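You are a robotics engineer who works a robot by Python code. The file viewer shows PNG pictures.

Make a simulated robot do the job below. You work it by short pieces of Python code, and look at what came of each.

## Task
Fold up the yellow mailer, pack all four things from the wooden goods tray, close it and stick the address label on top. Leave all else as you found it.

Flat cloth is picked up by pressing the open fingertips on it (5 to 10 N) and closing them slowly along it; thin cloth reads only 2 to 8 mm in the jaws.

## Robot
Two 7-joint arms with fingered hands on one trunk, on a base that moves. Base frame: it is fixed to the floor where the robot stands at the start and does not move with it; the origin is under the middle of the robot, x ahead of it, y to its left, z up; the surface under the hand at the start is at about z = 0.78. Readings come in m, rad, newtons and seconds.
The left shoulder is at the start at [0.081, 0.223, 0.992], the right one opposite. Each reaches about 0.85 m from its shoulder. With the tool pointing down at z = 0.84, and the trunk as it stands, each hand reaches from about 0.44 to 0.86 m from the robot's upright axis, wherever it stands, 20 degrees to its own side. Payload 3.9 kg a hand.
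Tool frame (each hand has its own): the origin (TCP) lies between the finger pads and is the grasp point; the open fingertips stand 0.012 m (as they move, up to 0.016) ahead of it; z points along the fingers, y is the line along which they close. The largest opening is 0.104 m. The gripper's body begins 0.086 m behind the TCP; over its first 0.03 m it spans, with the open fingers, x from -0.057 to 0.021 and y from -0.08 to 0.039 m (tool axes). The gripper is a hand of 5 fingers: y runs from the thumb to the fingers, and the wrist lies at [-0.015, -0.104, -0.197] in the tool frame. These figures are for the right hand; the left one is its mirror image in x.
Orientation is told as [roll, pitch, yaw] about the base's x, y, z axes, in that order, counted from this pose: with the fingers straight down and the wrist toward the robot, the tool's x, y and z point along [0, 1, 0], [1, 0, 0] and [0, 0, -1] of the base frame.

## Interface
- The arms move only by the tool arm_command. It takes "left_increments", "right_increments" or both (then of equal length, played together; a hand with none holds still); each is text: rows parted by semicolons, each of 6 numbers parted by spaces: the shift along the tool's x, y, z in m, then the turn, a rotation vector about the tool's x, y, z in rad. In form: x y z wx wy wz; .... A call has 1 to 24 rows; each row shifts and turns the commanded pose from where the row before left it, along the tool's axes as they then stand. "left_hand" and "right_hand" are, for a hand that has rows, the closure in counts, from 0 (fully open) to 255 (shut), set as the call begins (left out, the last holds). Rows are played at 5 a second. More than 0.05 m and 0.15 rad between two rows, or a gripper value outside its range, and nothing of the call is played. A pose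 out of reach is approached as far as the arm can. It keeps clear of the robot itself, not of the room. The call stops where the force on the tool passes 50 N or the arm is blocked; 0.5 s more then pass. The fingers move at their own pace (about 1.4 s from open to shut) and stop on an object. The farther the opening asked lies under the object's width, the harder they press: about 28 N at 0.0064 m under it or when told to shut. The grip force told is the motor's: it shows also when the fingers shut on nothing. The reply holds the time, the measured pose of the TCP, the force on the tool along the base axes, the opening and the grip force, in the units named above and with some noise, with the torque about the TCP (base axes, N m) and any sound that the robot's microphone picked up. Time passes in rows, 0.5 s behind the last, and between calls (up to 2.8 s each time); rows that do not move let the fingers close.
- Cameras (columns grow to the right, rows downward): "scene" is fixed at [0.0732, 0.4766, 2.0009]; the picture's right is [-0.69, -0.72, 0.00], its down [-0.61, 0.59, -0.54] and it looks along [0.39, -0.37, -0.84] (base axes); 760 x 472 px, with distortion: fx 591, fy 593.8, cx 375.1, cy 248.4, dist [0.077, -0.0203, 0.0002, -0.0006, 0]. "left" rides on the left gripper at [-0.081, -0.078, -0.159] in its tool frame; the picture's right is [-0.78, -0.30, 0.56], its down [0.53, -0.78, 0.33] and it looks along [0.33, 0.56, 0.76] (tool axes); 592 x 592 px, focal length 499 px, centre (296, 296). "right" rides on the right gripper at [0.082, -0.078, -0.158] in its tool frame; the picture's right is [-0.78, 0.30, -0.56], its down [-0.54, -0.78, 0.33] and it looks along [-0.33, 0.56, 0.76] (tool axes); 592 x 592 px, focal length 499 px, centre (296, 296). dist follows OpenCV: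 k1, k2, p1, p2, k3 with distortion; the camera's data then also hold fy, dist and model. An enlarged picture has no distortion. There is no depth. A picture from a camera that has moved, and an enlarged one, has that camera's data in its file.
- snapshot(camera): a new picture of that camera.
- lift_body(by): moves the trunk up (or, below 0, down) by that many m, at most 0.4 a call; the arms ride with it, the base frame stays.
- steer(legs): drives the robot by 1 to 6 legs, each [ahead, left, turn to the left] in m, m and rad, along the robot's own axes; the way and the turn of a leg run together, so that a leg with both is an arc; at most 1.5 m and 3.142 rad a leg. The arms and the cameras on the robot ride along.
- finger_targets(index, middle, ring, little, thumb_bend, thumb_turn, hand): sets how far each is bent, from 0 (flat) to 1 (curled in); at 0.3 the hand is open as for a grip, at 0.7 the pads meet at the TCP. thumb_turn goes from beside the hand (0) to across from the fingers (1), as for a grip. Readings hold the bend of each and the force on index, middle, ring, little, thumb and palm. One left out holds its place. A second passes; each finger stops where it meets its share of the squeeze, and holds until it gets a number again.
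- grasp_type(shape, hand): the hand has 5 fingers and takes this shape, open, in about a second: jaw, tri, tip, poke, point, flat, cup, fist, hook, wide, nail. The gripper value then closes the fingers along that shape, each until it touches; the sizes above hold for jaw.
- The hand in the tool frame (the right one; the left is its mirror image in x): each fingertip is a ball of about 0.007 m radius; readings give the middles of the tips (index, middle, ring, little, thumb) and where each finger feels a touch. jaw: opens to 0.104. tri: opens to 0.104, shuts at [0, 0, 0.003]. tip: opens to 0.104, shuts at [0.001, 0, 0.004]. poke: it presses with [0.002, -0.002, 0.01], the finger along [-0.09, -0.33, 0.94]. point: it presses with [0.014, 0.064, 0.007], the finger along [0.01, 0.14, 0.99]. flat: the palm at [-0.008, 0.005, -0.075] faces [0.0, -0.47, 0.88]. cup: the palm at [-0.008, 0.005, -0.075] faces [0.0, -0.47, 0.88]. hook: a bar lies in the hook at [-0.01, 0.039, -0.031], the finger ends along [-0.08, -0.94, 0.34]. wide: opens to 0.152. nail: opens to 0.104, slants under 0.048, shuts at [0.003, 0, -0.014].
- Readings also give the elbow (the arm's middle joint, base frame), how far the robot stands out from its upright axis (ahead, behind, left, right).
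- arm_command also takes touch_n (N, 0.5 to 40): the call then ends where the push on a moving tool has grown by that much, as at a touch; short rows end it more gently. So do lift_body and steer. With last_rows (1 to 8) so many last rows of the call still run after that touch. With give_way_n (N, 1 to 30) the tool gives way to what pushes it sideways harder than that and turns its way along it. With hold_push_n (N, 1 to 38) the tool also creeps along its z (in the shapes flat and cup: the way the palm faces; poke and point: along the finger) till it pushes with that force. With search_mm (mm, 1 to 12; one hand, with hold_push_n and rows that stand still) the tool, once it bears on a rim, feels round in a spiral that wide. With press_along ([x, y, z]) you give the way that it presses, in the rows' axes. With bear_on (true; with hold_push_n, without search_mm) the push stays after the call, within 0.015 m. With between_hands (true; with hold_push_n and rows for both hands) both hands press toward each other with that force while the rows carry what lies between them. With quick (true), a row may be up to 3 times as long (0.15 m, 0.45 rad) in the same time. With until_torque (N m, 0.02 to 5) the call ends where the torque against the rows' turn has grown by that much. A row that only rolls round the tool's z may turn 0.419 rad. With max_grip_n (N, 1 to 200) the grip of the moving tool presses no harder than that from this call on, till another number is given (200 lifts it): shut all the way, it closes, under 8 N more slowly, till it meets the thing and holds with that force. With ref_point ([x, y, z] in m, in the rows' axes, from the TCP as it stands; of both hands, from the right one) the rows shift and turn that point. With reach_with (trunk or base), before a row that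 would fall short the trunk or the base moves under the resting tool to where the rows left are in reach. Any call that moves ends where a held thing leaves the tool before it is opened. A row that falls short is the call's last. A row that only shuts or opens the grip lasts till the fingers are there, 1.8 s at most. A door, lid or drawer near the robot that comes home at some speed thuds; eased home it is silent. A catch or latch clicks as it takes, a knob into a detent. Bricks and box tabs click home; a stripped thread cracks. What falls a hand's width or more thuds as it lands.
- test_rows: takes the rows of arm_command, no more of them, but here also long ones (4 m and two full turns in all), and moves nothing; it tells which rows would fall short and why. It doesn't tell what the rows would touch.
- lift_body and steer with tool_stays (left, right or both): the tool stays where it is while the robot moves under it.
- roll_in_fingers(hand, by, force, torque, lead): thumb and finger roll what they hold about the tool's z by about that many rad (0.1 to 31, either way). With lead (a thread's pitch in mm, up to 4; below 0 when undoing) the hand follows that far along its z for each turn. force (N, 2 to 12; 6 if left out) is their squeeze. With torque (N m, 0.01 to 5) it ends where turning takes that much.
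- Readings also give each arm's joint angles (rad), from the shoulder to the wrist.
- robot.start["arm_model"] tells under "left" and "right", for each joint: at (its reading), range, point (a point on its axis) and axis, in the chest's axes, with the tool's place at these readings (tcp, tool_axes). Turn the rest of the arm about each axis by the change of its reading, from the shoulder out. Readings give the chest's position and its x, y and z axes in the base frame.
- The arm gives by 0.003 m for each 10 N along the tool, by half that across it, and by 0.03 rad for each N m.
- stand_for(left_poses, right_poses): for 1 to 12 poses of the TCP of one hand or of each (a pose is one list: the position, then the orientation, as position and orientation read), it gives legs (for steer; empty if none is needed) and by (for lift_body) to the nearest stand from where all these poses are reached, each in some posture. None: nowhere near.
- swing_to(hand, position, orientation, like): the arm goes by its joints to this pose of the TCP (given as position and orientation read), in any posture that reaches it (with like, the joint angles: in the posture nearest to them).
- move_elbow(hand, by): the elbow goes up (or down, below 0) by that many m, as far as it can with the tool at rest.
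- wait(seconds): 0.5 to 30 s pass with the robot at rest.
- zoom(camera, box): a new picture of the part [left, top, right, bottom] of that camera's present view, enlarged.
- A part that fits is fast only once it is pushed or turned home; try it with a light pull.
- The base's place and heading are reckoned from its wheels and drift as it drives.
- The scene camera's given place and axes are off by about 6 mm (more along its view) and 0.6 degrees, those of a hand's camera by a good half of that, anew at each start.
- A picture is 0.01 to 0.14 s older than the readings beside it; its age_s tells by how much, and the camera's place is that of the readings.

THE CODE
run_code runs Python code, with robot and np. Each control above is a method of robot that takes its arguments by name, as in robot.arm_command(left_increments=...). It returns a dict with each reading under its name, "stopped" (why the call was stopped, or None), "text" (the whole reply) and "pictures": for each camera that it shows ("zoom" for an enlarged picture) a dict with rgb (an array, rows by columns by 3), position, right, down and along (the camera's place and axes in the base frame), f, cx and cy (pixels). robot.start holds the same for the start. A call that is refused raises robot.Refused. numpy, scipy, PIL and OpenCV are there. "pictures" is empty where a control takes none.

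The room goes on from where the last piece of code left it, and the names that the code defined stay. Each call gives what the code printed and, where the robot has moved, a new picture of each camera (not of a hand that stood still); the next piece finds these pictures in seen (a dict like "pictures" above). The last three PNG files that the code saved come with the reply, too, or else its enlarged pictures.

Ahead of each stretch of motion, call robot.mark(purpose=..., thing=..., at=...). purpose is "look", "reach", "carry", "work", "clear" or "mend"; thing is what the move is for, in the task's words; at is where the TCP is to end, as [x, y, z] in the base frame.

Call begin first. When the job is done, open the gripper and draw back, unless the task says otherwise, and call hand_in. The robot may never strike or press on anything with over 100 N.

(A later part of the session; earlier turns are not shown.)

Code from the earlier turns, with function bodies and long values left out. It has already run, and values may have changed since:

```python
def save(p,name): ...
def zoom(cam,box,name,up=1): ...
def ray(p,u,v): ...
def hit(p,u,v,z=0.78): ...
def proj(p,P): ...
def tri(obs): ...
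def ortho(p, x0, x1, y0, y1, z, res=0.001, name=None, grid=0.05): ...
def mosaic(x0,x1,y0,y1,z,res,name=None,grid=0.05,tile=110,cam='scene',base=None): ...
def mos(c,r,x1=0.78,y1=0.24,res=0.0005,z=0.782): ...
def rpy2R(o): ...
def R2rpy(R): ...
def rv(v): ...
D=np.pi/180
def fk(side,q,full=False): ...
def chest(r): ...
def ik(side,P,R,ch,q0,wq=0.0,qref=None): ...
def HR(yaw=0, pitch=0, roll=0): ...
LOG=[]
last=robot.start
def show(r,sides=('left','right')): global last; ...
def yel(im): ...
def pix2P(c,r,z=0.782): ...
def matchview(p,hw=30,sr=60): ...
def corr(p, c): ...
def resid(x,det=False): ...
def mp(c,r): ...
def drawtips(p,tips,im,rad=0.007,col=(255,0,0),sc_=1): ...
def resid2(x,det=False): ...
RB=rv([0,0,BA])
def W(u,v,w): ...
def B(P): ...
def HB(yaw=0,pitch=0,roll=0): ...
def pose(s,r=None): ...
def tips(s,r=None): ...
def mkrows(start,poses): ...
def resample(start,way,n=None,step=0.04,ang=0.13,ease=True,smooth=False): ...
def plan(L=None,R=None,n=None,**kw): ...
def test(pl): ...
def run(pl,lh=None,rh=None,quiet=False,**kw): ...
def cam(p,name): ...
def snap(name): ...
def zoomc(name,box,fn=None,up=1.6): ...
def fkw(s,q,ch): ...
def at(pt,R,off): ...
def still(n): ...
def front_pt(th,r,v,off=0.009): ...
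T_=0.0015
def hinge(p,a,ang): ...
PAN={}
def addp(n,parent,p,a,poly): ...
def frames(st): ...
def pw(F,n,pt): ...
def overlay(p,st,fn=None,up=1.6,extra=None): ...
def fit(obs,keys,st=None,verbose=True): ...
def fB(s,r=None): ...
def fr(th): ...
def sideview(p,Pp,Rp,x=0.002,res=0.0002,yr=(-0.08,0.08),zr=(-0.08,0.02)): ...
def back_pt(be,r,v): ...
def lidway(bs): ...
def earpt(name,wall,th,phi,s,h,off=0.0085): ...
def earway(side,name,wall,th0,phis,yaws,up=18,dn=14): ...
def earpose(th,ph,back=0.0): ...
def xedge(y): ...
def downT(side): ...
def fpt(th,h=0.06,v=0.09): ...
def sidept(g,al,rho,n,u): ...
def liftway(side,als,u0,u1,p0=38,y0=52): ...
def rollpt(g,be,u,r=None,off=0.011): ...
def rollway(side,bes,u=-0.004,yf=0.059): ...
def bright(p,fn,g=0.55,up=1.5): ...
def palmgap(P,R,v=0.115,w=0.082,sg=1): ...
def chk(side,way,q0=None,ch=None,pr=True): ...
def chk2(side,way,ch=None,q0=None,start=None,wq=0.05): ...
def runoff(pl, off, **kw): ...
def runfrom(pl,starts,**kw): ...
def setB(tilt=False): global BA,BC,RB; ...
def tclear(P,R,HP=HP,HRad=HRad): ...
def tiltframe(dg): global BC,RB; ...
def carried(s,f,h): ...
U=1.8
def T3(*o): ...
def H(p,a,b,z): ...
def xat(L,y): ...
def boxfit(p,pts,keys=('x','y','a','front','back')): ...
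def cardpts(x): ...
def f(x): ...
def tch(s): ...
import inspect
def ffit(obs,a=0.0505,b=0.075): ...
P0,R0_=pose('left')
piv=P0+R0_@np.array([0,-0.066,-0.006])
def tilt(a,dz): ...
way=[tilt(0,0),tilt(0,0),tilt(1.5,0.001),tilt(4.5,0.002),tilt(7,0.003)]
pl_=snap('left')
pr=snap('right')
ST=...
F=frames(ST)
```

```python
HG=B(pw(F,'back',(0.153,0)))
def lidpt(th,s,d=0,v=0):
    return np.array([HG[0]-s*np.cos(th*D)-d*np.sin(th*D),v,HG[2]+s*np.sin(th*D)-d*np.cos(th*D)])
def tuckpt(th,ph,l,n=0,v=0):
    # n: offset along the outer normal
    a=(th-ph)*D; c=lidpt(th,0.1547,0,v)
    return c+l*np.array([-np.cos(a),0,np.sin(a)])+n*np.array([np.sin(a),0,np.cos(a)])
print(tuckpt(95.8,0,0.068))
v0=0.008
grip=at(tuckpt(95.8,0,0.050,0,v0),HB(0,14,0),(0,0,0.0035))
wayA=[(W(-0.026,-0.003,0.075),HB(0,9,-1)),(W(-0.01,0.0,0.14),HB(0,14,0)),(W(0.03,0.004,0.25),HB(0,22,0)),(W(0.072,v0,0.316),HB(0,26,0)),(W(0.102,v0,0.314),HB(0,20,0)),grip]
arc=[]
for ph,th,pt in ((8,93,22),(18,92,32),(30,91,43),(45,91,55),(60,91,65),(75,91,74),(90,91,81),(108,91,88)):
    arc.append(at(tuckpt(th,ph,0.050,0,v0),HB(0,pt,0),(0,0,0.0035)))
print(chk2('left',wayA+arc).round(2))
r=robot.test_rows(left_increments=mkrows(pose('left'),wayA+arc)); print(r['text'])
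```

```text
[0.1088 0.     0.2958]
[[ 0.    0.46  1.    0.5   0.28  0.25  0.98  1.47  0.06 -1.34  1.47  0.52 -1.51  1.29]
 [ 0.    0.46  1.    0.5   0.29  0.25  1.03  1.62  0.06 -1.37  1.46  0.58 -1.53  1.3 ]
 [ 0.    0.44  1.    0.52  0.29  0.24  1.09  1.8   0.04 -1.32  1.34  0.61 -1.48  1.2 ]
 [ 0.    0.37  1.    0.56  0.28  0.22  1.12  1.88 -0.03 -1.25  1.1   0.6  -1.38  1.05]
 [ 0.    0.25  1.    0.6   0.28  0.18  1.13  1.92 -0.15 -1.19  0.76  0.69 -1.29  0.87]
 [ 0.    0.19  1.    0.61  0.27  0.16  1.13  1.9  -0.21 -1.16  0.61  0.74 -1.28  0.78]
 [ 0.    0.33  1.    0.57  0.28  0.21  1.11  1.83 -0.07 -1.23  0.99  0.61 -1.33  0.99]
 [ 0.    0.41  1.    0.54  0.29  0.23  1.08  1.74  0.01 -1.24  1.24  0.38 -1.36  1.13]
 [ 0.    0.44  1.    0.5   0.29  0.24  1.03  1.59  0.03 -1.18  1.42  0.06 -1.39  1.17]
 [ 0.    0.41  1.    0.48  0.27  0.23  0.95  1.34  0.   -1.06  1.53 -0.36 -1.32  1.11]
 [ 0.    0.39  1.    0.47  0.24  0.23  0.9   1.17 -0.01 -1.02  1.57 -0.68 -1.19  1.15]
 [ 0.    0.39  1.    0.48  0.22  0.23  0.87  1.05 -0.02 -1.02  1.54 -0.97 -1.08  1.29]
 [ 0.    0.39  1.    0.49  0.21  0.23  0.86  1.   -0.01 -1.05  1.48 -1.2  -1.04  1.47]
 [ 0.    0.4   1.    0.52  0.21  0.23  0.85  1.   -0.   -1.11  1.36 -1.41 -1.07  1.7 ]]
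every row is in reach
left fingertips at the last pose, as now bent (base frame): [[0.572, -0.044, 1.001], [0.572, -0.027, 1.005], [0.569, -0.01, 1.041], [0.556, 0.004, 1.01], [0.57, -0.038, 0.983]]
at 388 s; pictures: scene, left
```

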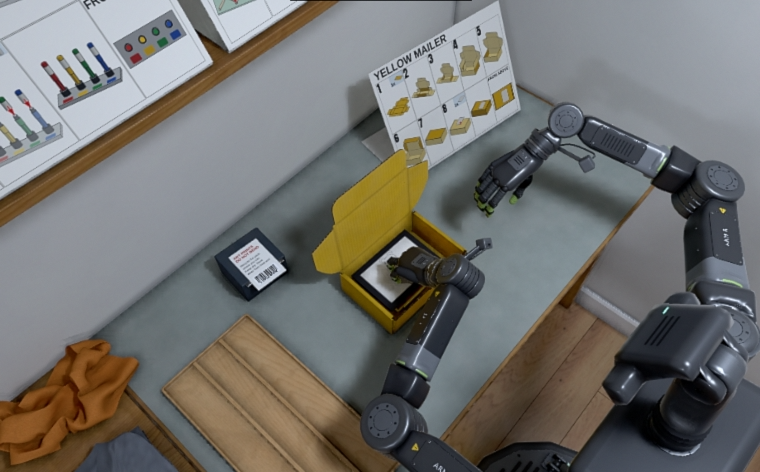

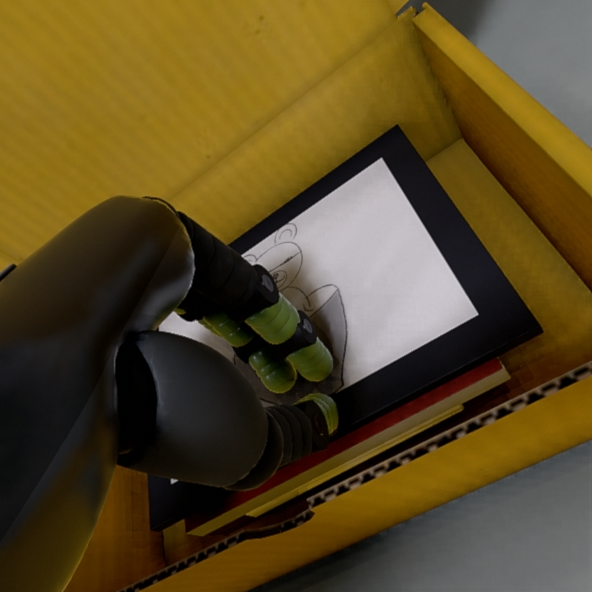

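```python
grip=at(tuckpt(95.8,0,0.050,0,v0),HB(0,17,0),(0,0,0.0035))
wayA=[(W(-0.028,-0.003,0.075),HB(0,9,-1)),(W(-0.015,0.0,0.14),HB(0,14,0)),(W(0.025,0.004,0.25),HB(0,22,0)),(W(0.068,v0,0.316),HB(0,27,0)),(W(0.102,v0,0.316),HB(0,22,0)),grip]
pl=plan(L=wayA,smooth=True,step=0.035)
robot.mark(purpose='reach',thing='tuck flap of the yellow mailer',at=[float(x) for x in grip[0]])
r=run(pl,lh=180)
print(last['left_fingertips'], tch('left'), last['chest position'])
pl_=snap('left'); overlay(pl_,ST,'l.png',1.8)
pr=snap('right'); overlay(pr,ST,'r.png',1.8)
```

```text
>> left joints allow a turn about the tool's z of : [0.873, -0.349]
left t=390.6 P [ 0.6379 -0.0369  1.0588] rpy [  0.5 -17.1   0.7] F [-0.3, -1.9, 0.7] w 0.0438 ff [0.1, 0.0, 0.0, 0.0, 0.0, 0.1]
   left B [0.1063 0.0069 0.2798] err mm [ 0.4 -1.1 -1.4] deg 0.4 q [ 1.96 -0.14 -1.42  0.75  0.91 -1.22  0.93] elbow [0.2716, 0.1876, 1.1476]
[[-0.0061, 0.0288, 0.0038], [0.0113, 0.0289, 0.0046], [0.0269, 0.0294, -0.0003], [0.0418, 0.0321, -0.0116], [-0.0001, -0.0303, 0.0027]] None [-0.0678, 0.0175, 1.0685]
at 391 s; pictures: scene, left, l.png, r.png
```

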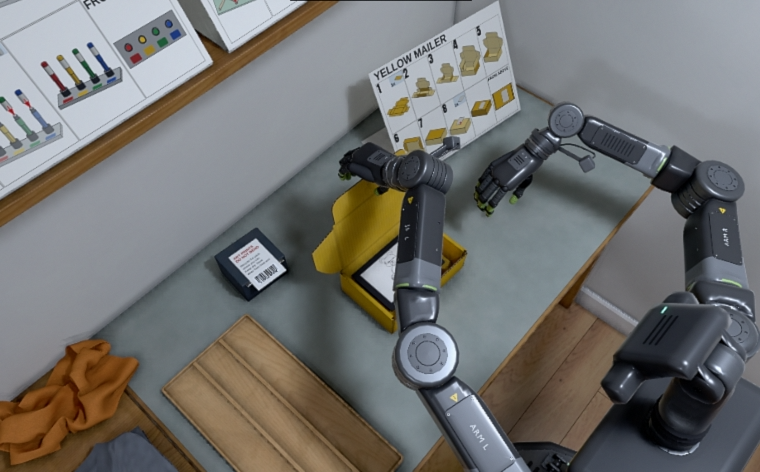

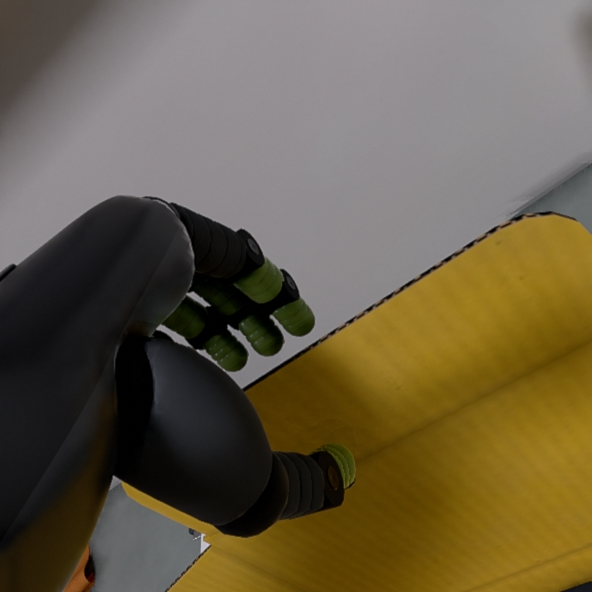

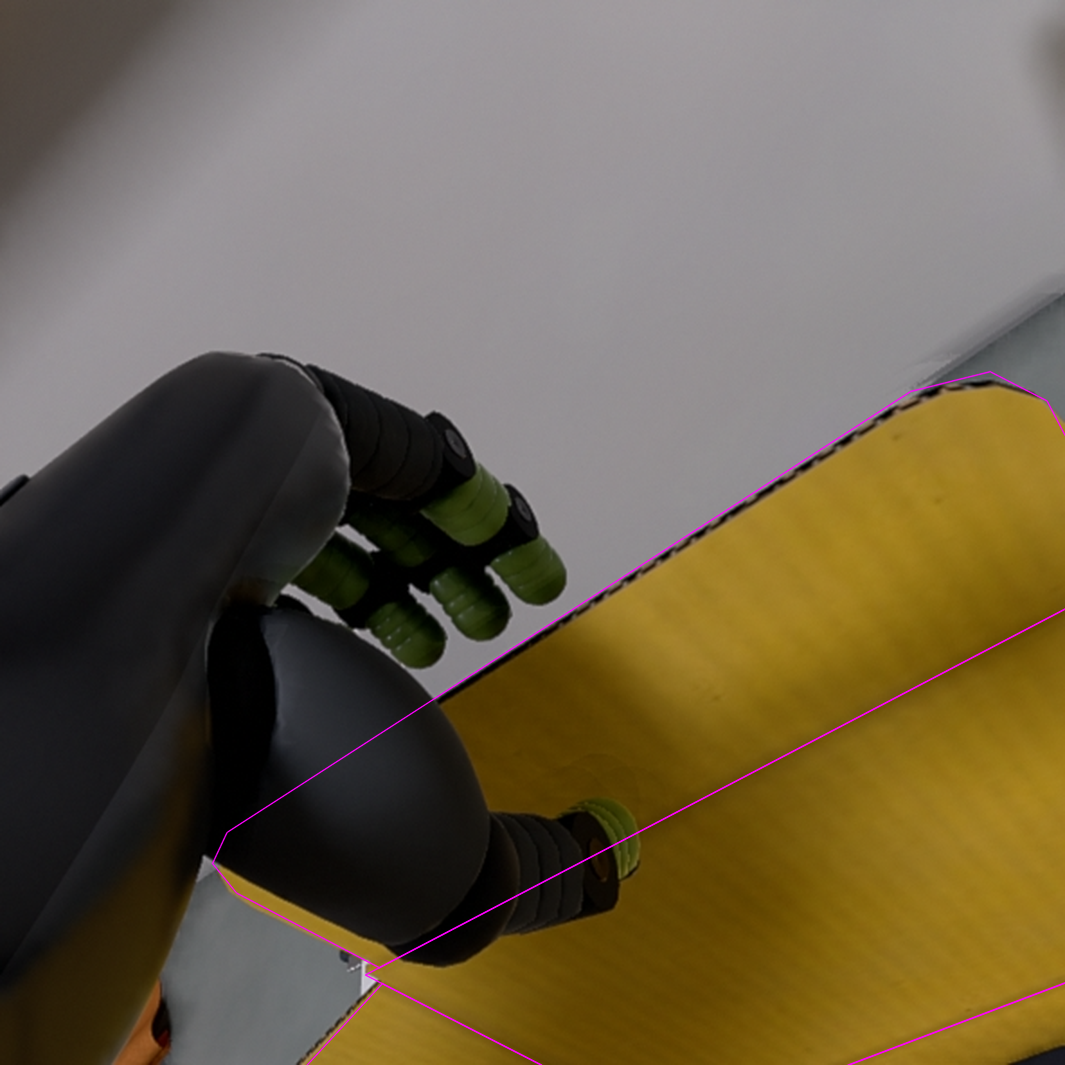

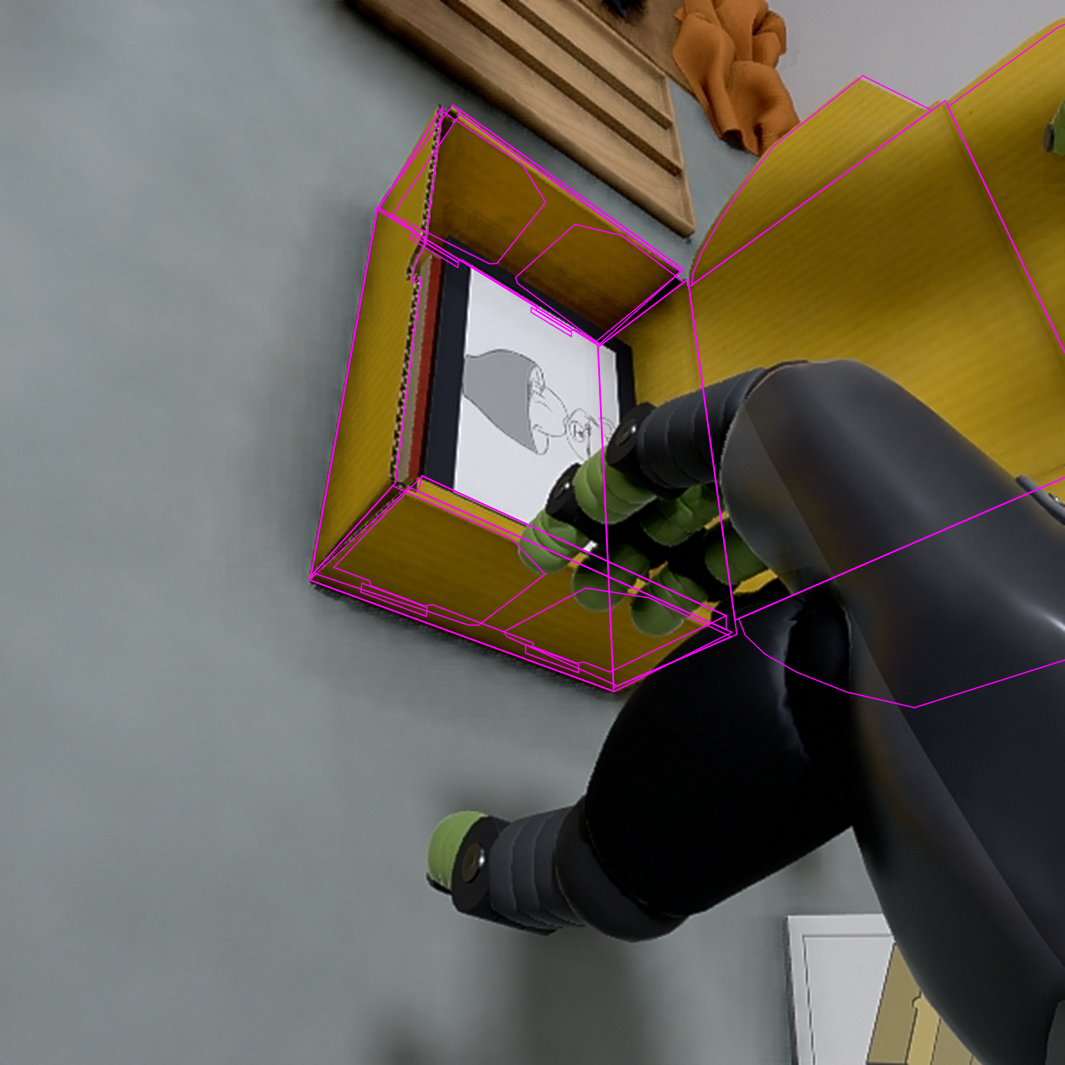

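```python
r=show(robot.arm_command(left_increments=still(1),left_hand=255,max_grip_n=22),sides=['left'])
print(last['left_fingertips'], tch('left'), last['left_gripper_force'])
def tg(ph,th,pt,l=0.048): return at(tuckpt(th,ph,l,0,v0),HB(0,pt,0),(0,0,0.0035))
if last['left_gripper_width']<0.008 and last['left_finger forces'][4]>8:
    robot.mark(purpose='work',thing='tuck flap of the yellow mailer',at=[float(x) for x in tg(108,91,82)[0]])
    arc=[tg(4,94.5,20),tg(10,93,25),tg(17,92,31),tg(25,91.5,38),tg(33,91,45),tg(41,91,51),tg(48,91,56)]
    r=run({'left':arc})
    print(last['left_fingertips'], tch('left'), last['left_gripper_force'], last['left_wrist_torque'])
pl_=snap('left'); overlay(pl_,dict(ST,lid=4,tuck=48),'l.png',1.8)
pr=snap('right'); overlay(pr,dict(ST,lid=4,tuck=48),'r.png',1.8)
```

```text
>> left joints allow a turn about the tool's z of : [0.873, -0.349]
left t=392.8 P [ 0.6363 -0.0385  1.0599] rpy [  0.6 -17.    0.5] F [-0.2, 1.2, -0.2] w 0.0 ff [11.1, 3.7, 2.9, 2.6, 20.8, 0.0]
[[-0.006, 0.0028, 0.0041], [0.011, 0.0042, 0.0034], [0.0275, 0.0044, 0.001], [0.043, 0.0063, -0.0107], [-0.0003, -0.0097, 0.0024]] [[-0.007, -0.0008, 0.0017], [0.0108, -0.0017, 0.0009], [0.0283, -0.0011, -0.0008], [0.0435, 0.0016, -0.0129], [0.0004, -0.0055, 0.0039]] 21.7
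  >> left joints allow a turn about the tool's z of : [2.618, -1.571]
left t=394.7 P [ 0.5804 -0.0381  1.0478] rpy [  0.  -56.6   0.8] F [-0.3, -2.4, 7.5] w 0.0 ff [13.5, 4.8, 4.8, 2.4, 21.3, 0.0]
   left B [0.0488 0.0066 0.2688] err mm [-2.1 -1.4  5.2] deg 0.6 q [ 1.86  0.1  -1.72  1.55  0.06 -1.42  1.72] elbow [0.2859, 0.2684, 1.1057]
[[-0.0054, 0.0036, 0.004], [0.011, 0.0042, 0.0034], [0.0288, 0.0026, 0.0011], [0.0424, 0.0057, -0.0117], [-0.0001, -0.0082, 0.0025]] [[-0.0065, 0.0003, 0.0031], [0.0097, -0.0006, 0.0019], [0.0283, -0.001, -0.0009], [0.0418, 0.0014, -0.0133], [-0.0006, -0.004, 0.0041]] 22.1 [0.22, 0.11, -0.03]
at 395 s; pictures: scene, left, l.png, r.png
```

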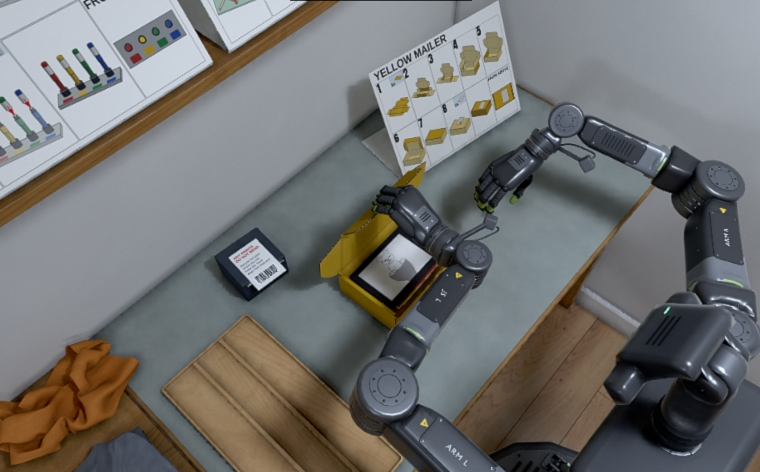

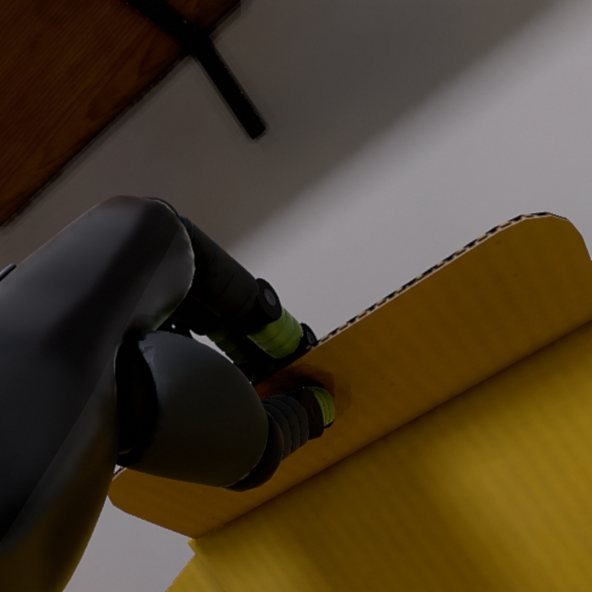

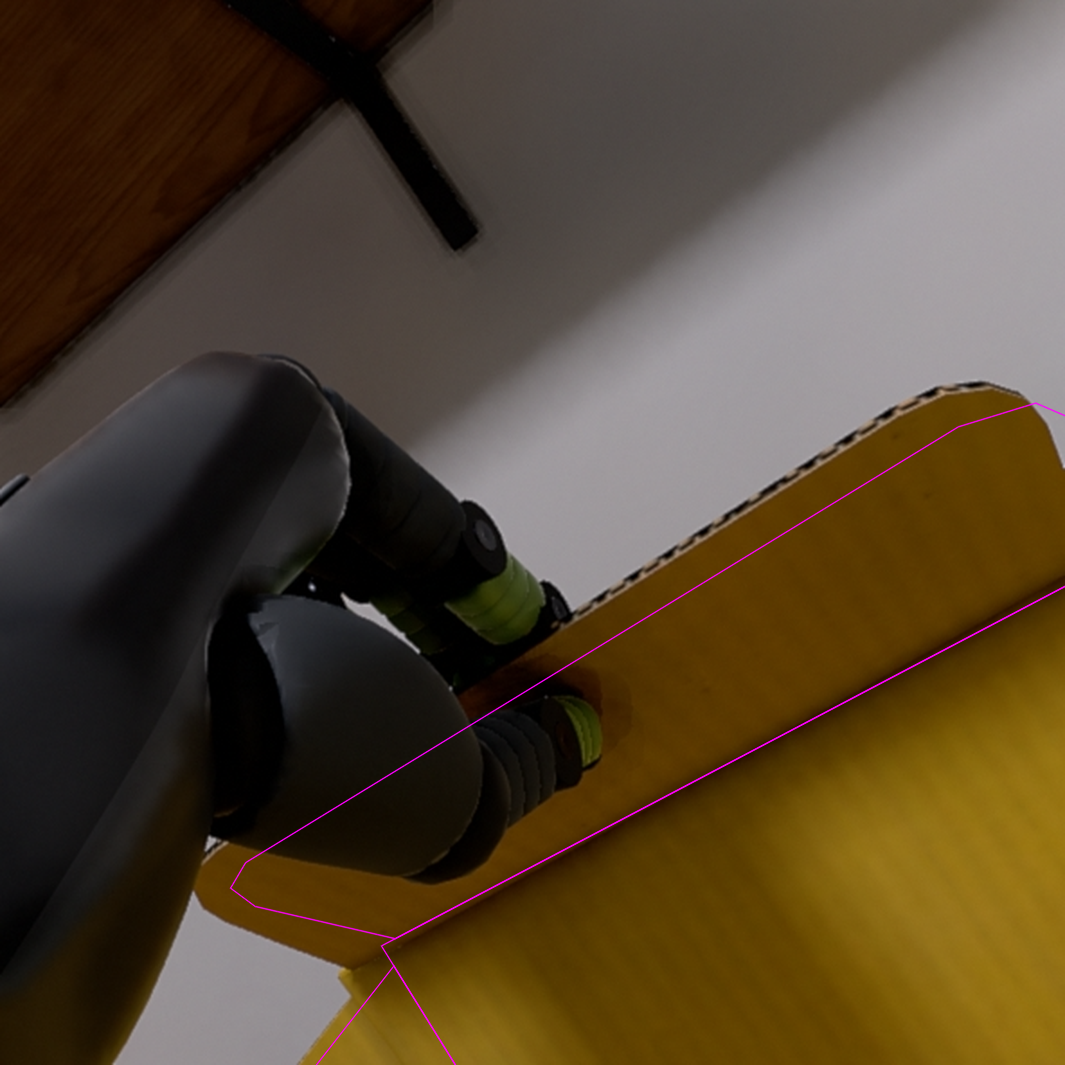

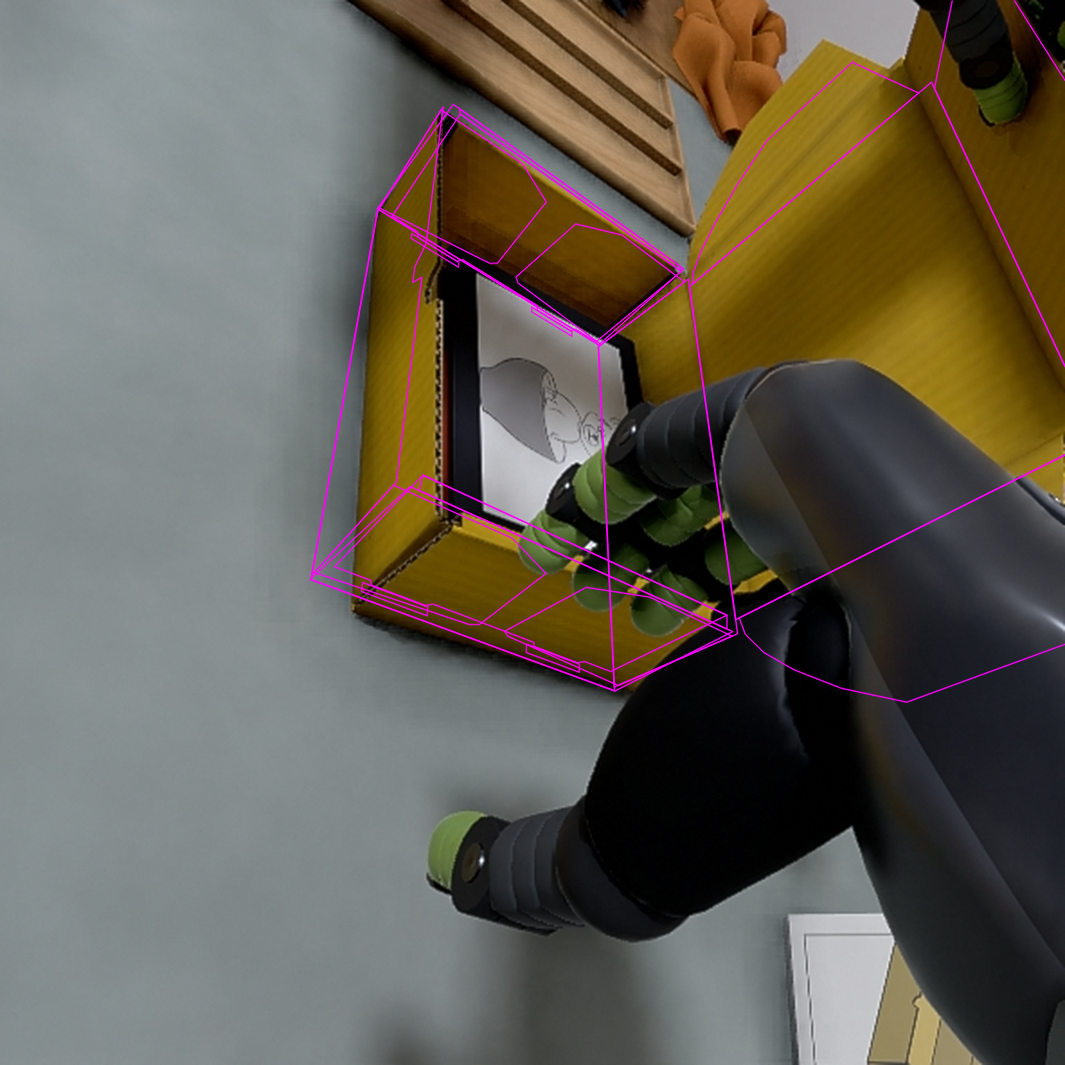

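```python
obs=[(pr,'sideR',(-0.0803,-0.195,0.0),(453/U,524/U)),(pr,'sideR',(-0.0803,-0.1215,0.0),(352/U,609/U)),(pr,'front',(-0.152,-0.118,0.0),(438/U,519/U)),(pr,'front',(-0.152,0.118,0.0),(440/U,108/U)),
(pr,'lid',(0.3077,0.111),(900/U,60/U)),(pr,'dustL',(0.2784,0.174),(826/U,41/U)),(pl_,'lid',(0.3077,0.111),(339/U,971/U)),(pl_,'tuck',(0.3755,-0.088),(920/U,397/U)),(pl_,'tuck',(0.37,-0.1),(993/U,385/U)),(pl_,'tuck',(0.358,0.1055),(205/U,908/U))]
s2=fit(obs,['x','y','z','a','tu','tv','lid','tuck'],dict(ST,lid=4,tuck=45))
overlay(pr,s2,'r.png',1.8); overlay(pl_,s2,'l.png',1.8)
```

```text
{'x': 0.5392, 'y': -0.0464, 'z': 0.7796, 'a': 5.5449, 'tu': 0.0367, 'tv': 0.6768, 'lid': 10.2494, 'tuck': 32.7302} res mm [ 1.   0.1 -0.6 -0.  -0.1 -1.2 -0.3  1.   3.6 -1.2  1.  -2.   1.5  4.6 -0.1  0.2 -0.1 -0.9  2.7  1. ]
at 395 s; pictures: r.png, l.png
```

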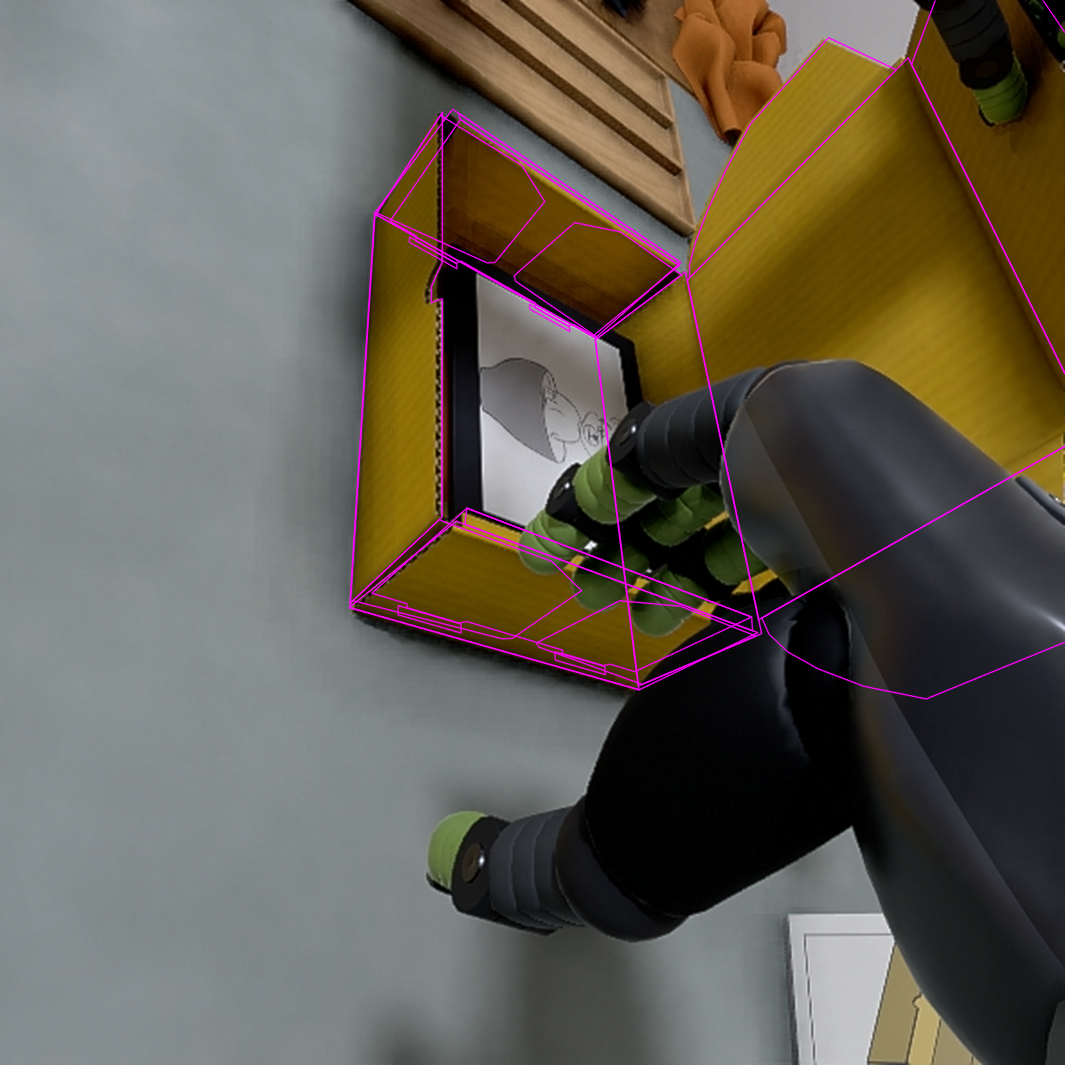

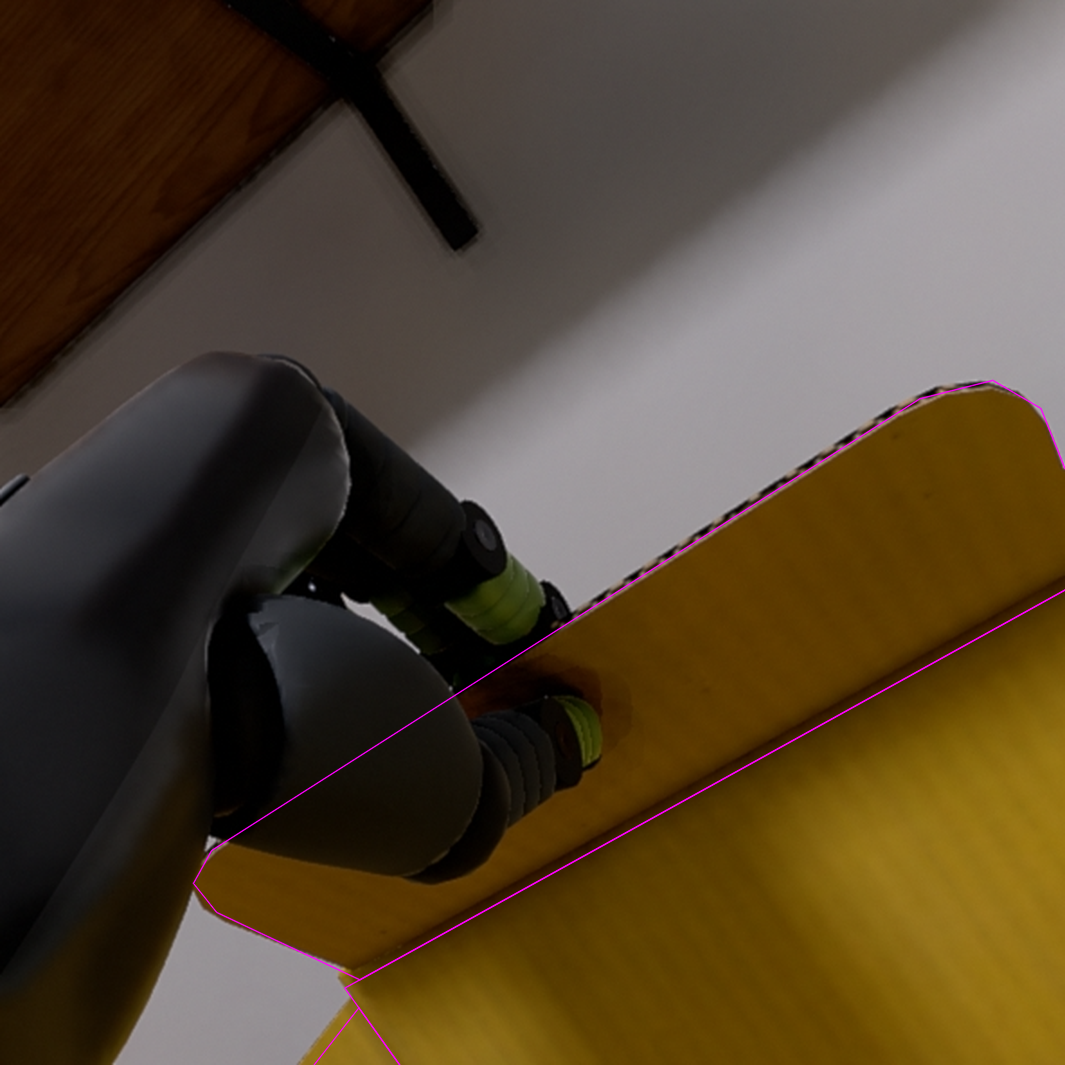

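```python
ST=dict(s2,z=0.779,tu=0,tv=0); setB()
P,R=pose('left'); g=B(P+R@np.array([0,-0.002,0.003])); c=lidpt(85,0.1547); print(g,c,np.linalg.norm((g-c)[[0,2]]),np.degrees(np.arctan2(g[2]-c[2],-(g[0]-c[0]))))
v0=g[1]; l0=0.0495
def tg(ph,th,pt,l=l0,yaw=-4): return at(tuckpt(th,ph,l,0,v0),HB(yaw,pt,0),(0,-0.002,0.003))
arc=[tg(46,86.5,60),tg(56,87.5,64),tg(66,88,68),tg(77,88.5,72),tg(88,89,76),tg(98,89,79),tg(106,89,81),tg(111,89,82)]
print(np.array([B(a[0]) for a in arc]).round(4))
print(chk2('left',arc).round(2))
r=run({'left':arc},max_grip_n=13)
print(last['left_fingertips'], tch('left'), last['left_gripper_force'], last['left_wrist_torque'])
pl_=snap('left'); overlay(pl_,dict(ST,lid=6,tuck=108),'l.png',1.8)
pr=snap('right'); overlay(pr,dict(ST,lid=6,tuck=108),'r.png',1.8)
```

```text
[0.0432 0.0042 0.2655] [0.0728 0.     0.2283] 0.04746882103390504 51.474364783786314
[[0.0376 0.0043 0.264 ]
 [0.0355 0.0043 0.2578]
 [0.0329 0.0043 0.2504]
 [0.0315 0.0044 0.2416]
 [0.0317 0.0044 0.2324]
 [0.0321 0.0044 0.2237]
 [0.0336 0.0044 0.2169]
 [0.035  0.0044 0.2128]]
[[ 0.    0.48  1.    0.48  0.28  0.26  1.    1.49  0.08 -1.34  1.56 -0.32 -1.4   1.39]
 [ 0.    0.43  1.    0.48  0.26  0.24  0.93  1.28  0.03 -1.15  1.56 -0.58 -1.29  1.25]
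 [ 0.    0.4   1.    0.48  0.24  0.23  0.9   1.15 -0.01 -1.07  1.55 -0.77 -1.19  1.23]
 [ 0.    0.38  1.    0.48  0.23  0.23  0.88  1.08 -0.02 -1.04  1.53 -0.92 -1.12  1.27]
 [ 0.    0.38  1.    0.49  0.22  0.23  0.86  1.03 -0.02 -1.04  1.5  -1.06 -1.07  1.36]
 [ 0.    0.38  1.    0.5   0.21  0.23  0.86  1.   -0.02 -1.05  1.46 -1.17 -1.05  1.45]
 [ 0.    0.38  1.    0.5   0.21  0.23  0.86  1.   -0.02 -1.06  1.42 -1.24 -1.05  1.52]
 [ 0.    0.38  1.    0.51  0.21  0.23  0.85  0.99 -0.02 -1.07  1.4  -1.28 -1.05  1.56]]
  >> left joints allow a turn about the tool's z of : [2.094, -1.745]
left t=396.7 P [ 0.5728 -0.0366  0.9957] rpy [ -1.4 -83.3   3.4] F [-0.8, -1.9, 15.3] w 0.0 ff [19.5, 6.4, 7.6, 0.0, 18.9, 0.0]
   left B [0.0344 0.0065 0.2167] err mm [-0.8  2.1  3.9] deg 1.3 q [ 1.69 -0.   -2.01  1.4  -0.51 -1.65  2.04] elbow [0.2922, 0.2348, 1.0434]
[[-0.0074, 0.0039, 0.0039], [0.0109, 0.0066, 0.003], [0.0276, 0.0044, 0.0009], [0.0419, 0.0028, -0.0117], [0.0001, -0.0108, 0.003]] [[-0.0059, 0.0, 0.006], [0.0133, 0.0035, 0.0098], [0.0296, 0.0, 0.0061], None, [-0.0004, -0.0113, -0.0109]] 12.8 [0.19, -0.52, 0.1]
at 397 s; pictures: scene, left, l.png, r.png
```

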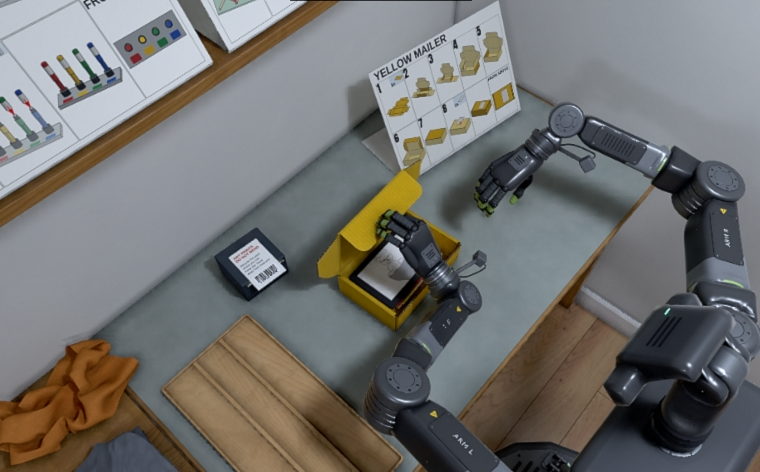

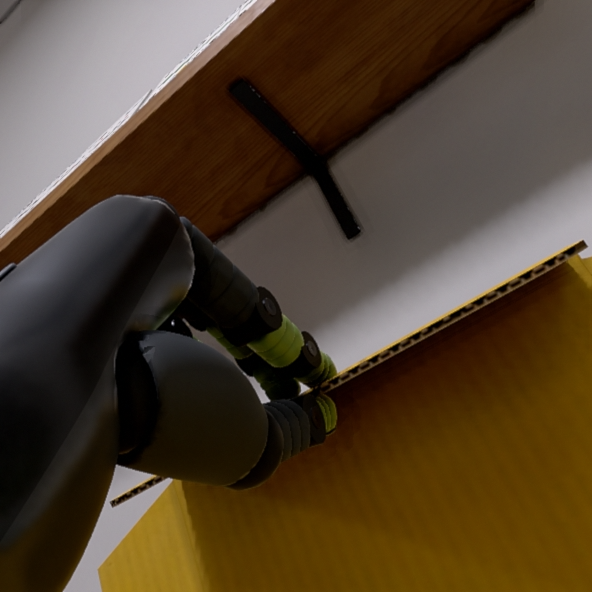

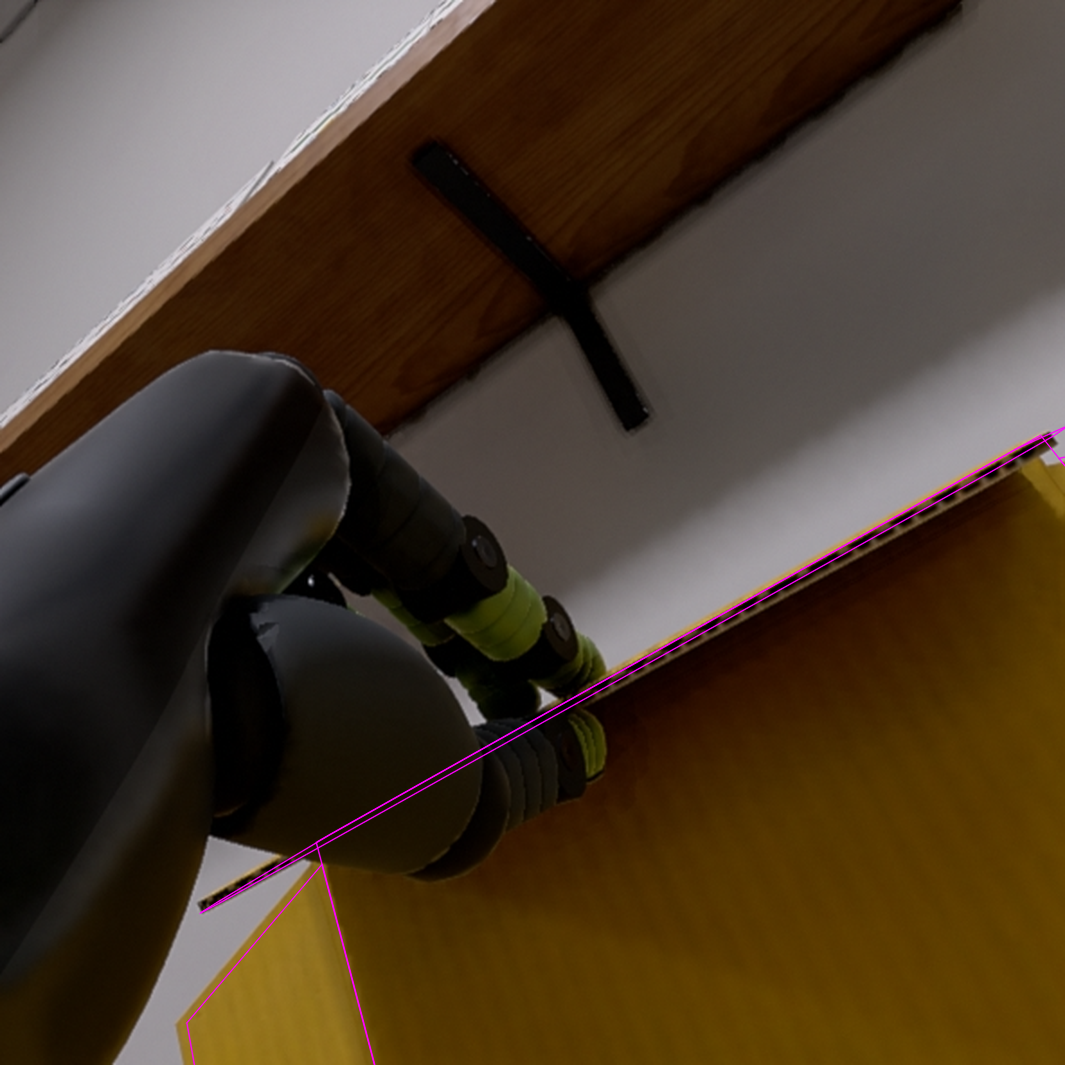

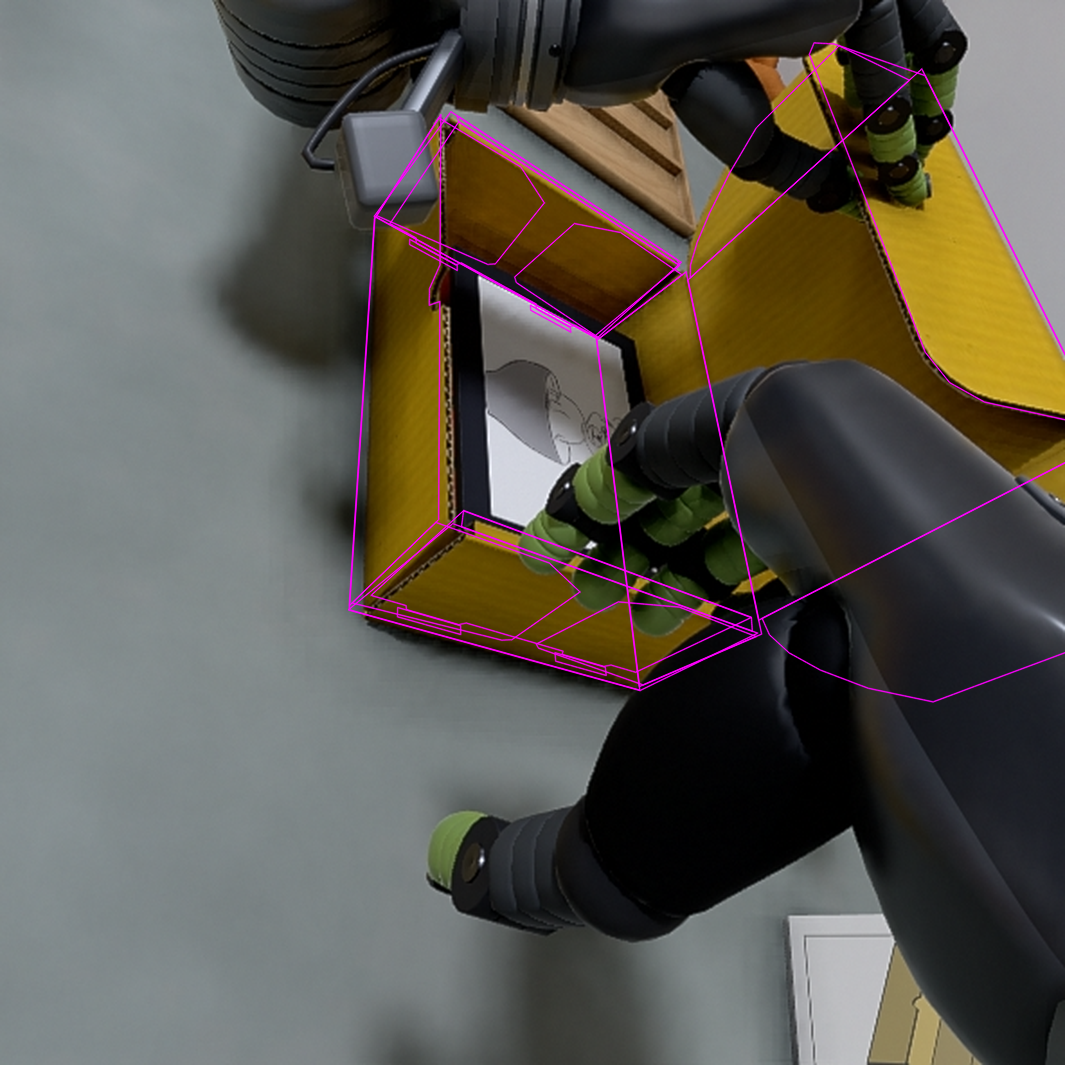

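```python
way=[(W(0.030,0.007,0.230),HB(-4,79,0)),(W(0.012,0.012,0.254),HB(-5,74,0)),(W(-0.022,0.04,0.262),HB(-8,66,0)),(W(-0.045,0.13,0.225),HB(-15,54,0))]
pl=plan(L=way,smooth=True,step=0.028,ang=0.1)
robot.mark(purpose='clear',thing='tuck flap of the yellow mailer',at=[float(x) for x in way[-1][0]])
r=run(pl,lh=170)
print(tch('left'))
pl_=snap('left'); bright(pl_,'l.png',0.7,1.8)
pr=snap('right'); overlay(pr,dict(ST,lid=0,tuck=50),'r.png',1.8)
```

```text
>> left joints allow a turn about the tool's z of : [4.538, -1.396]
left t=399.0 P [0.4848 0.0793 0.9991] rpy [ -0.2 -52.4  -9.2] F [-0.4, 0.0, -0.6] w 0.0495 ff [0.1, 0.1, 0.1, 0.0, 0.0, 0.1]
   left B [-0.042   0.1304  0.2201] err mm [ 3.   0.7 -4.9] deg 1.6 q [ 1.87  0.6  -1.84  2.18 -0.04 -1.36  1.8 ] elbow [0.2313, 0.4231, 1.1035]
None
at 399 s; pictures: scene, left, l.png, r.png
```

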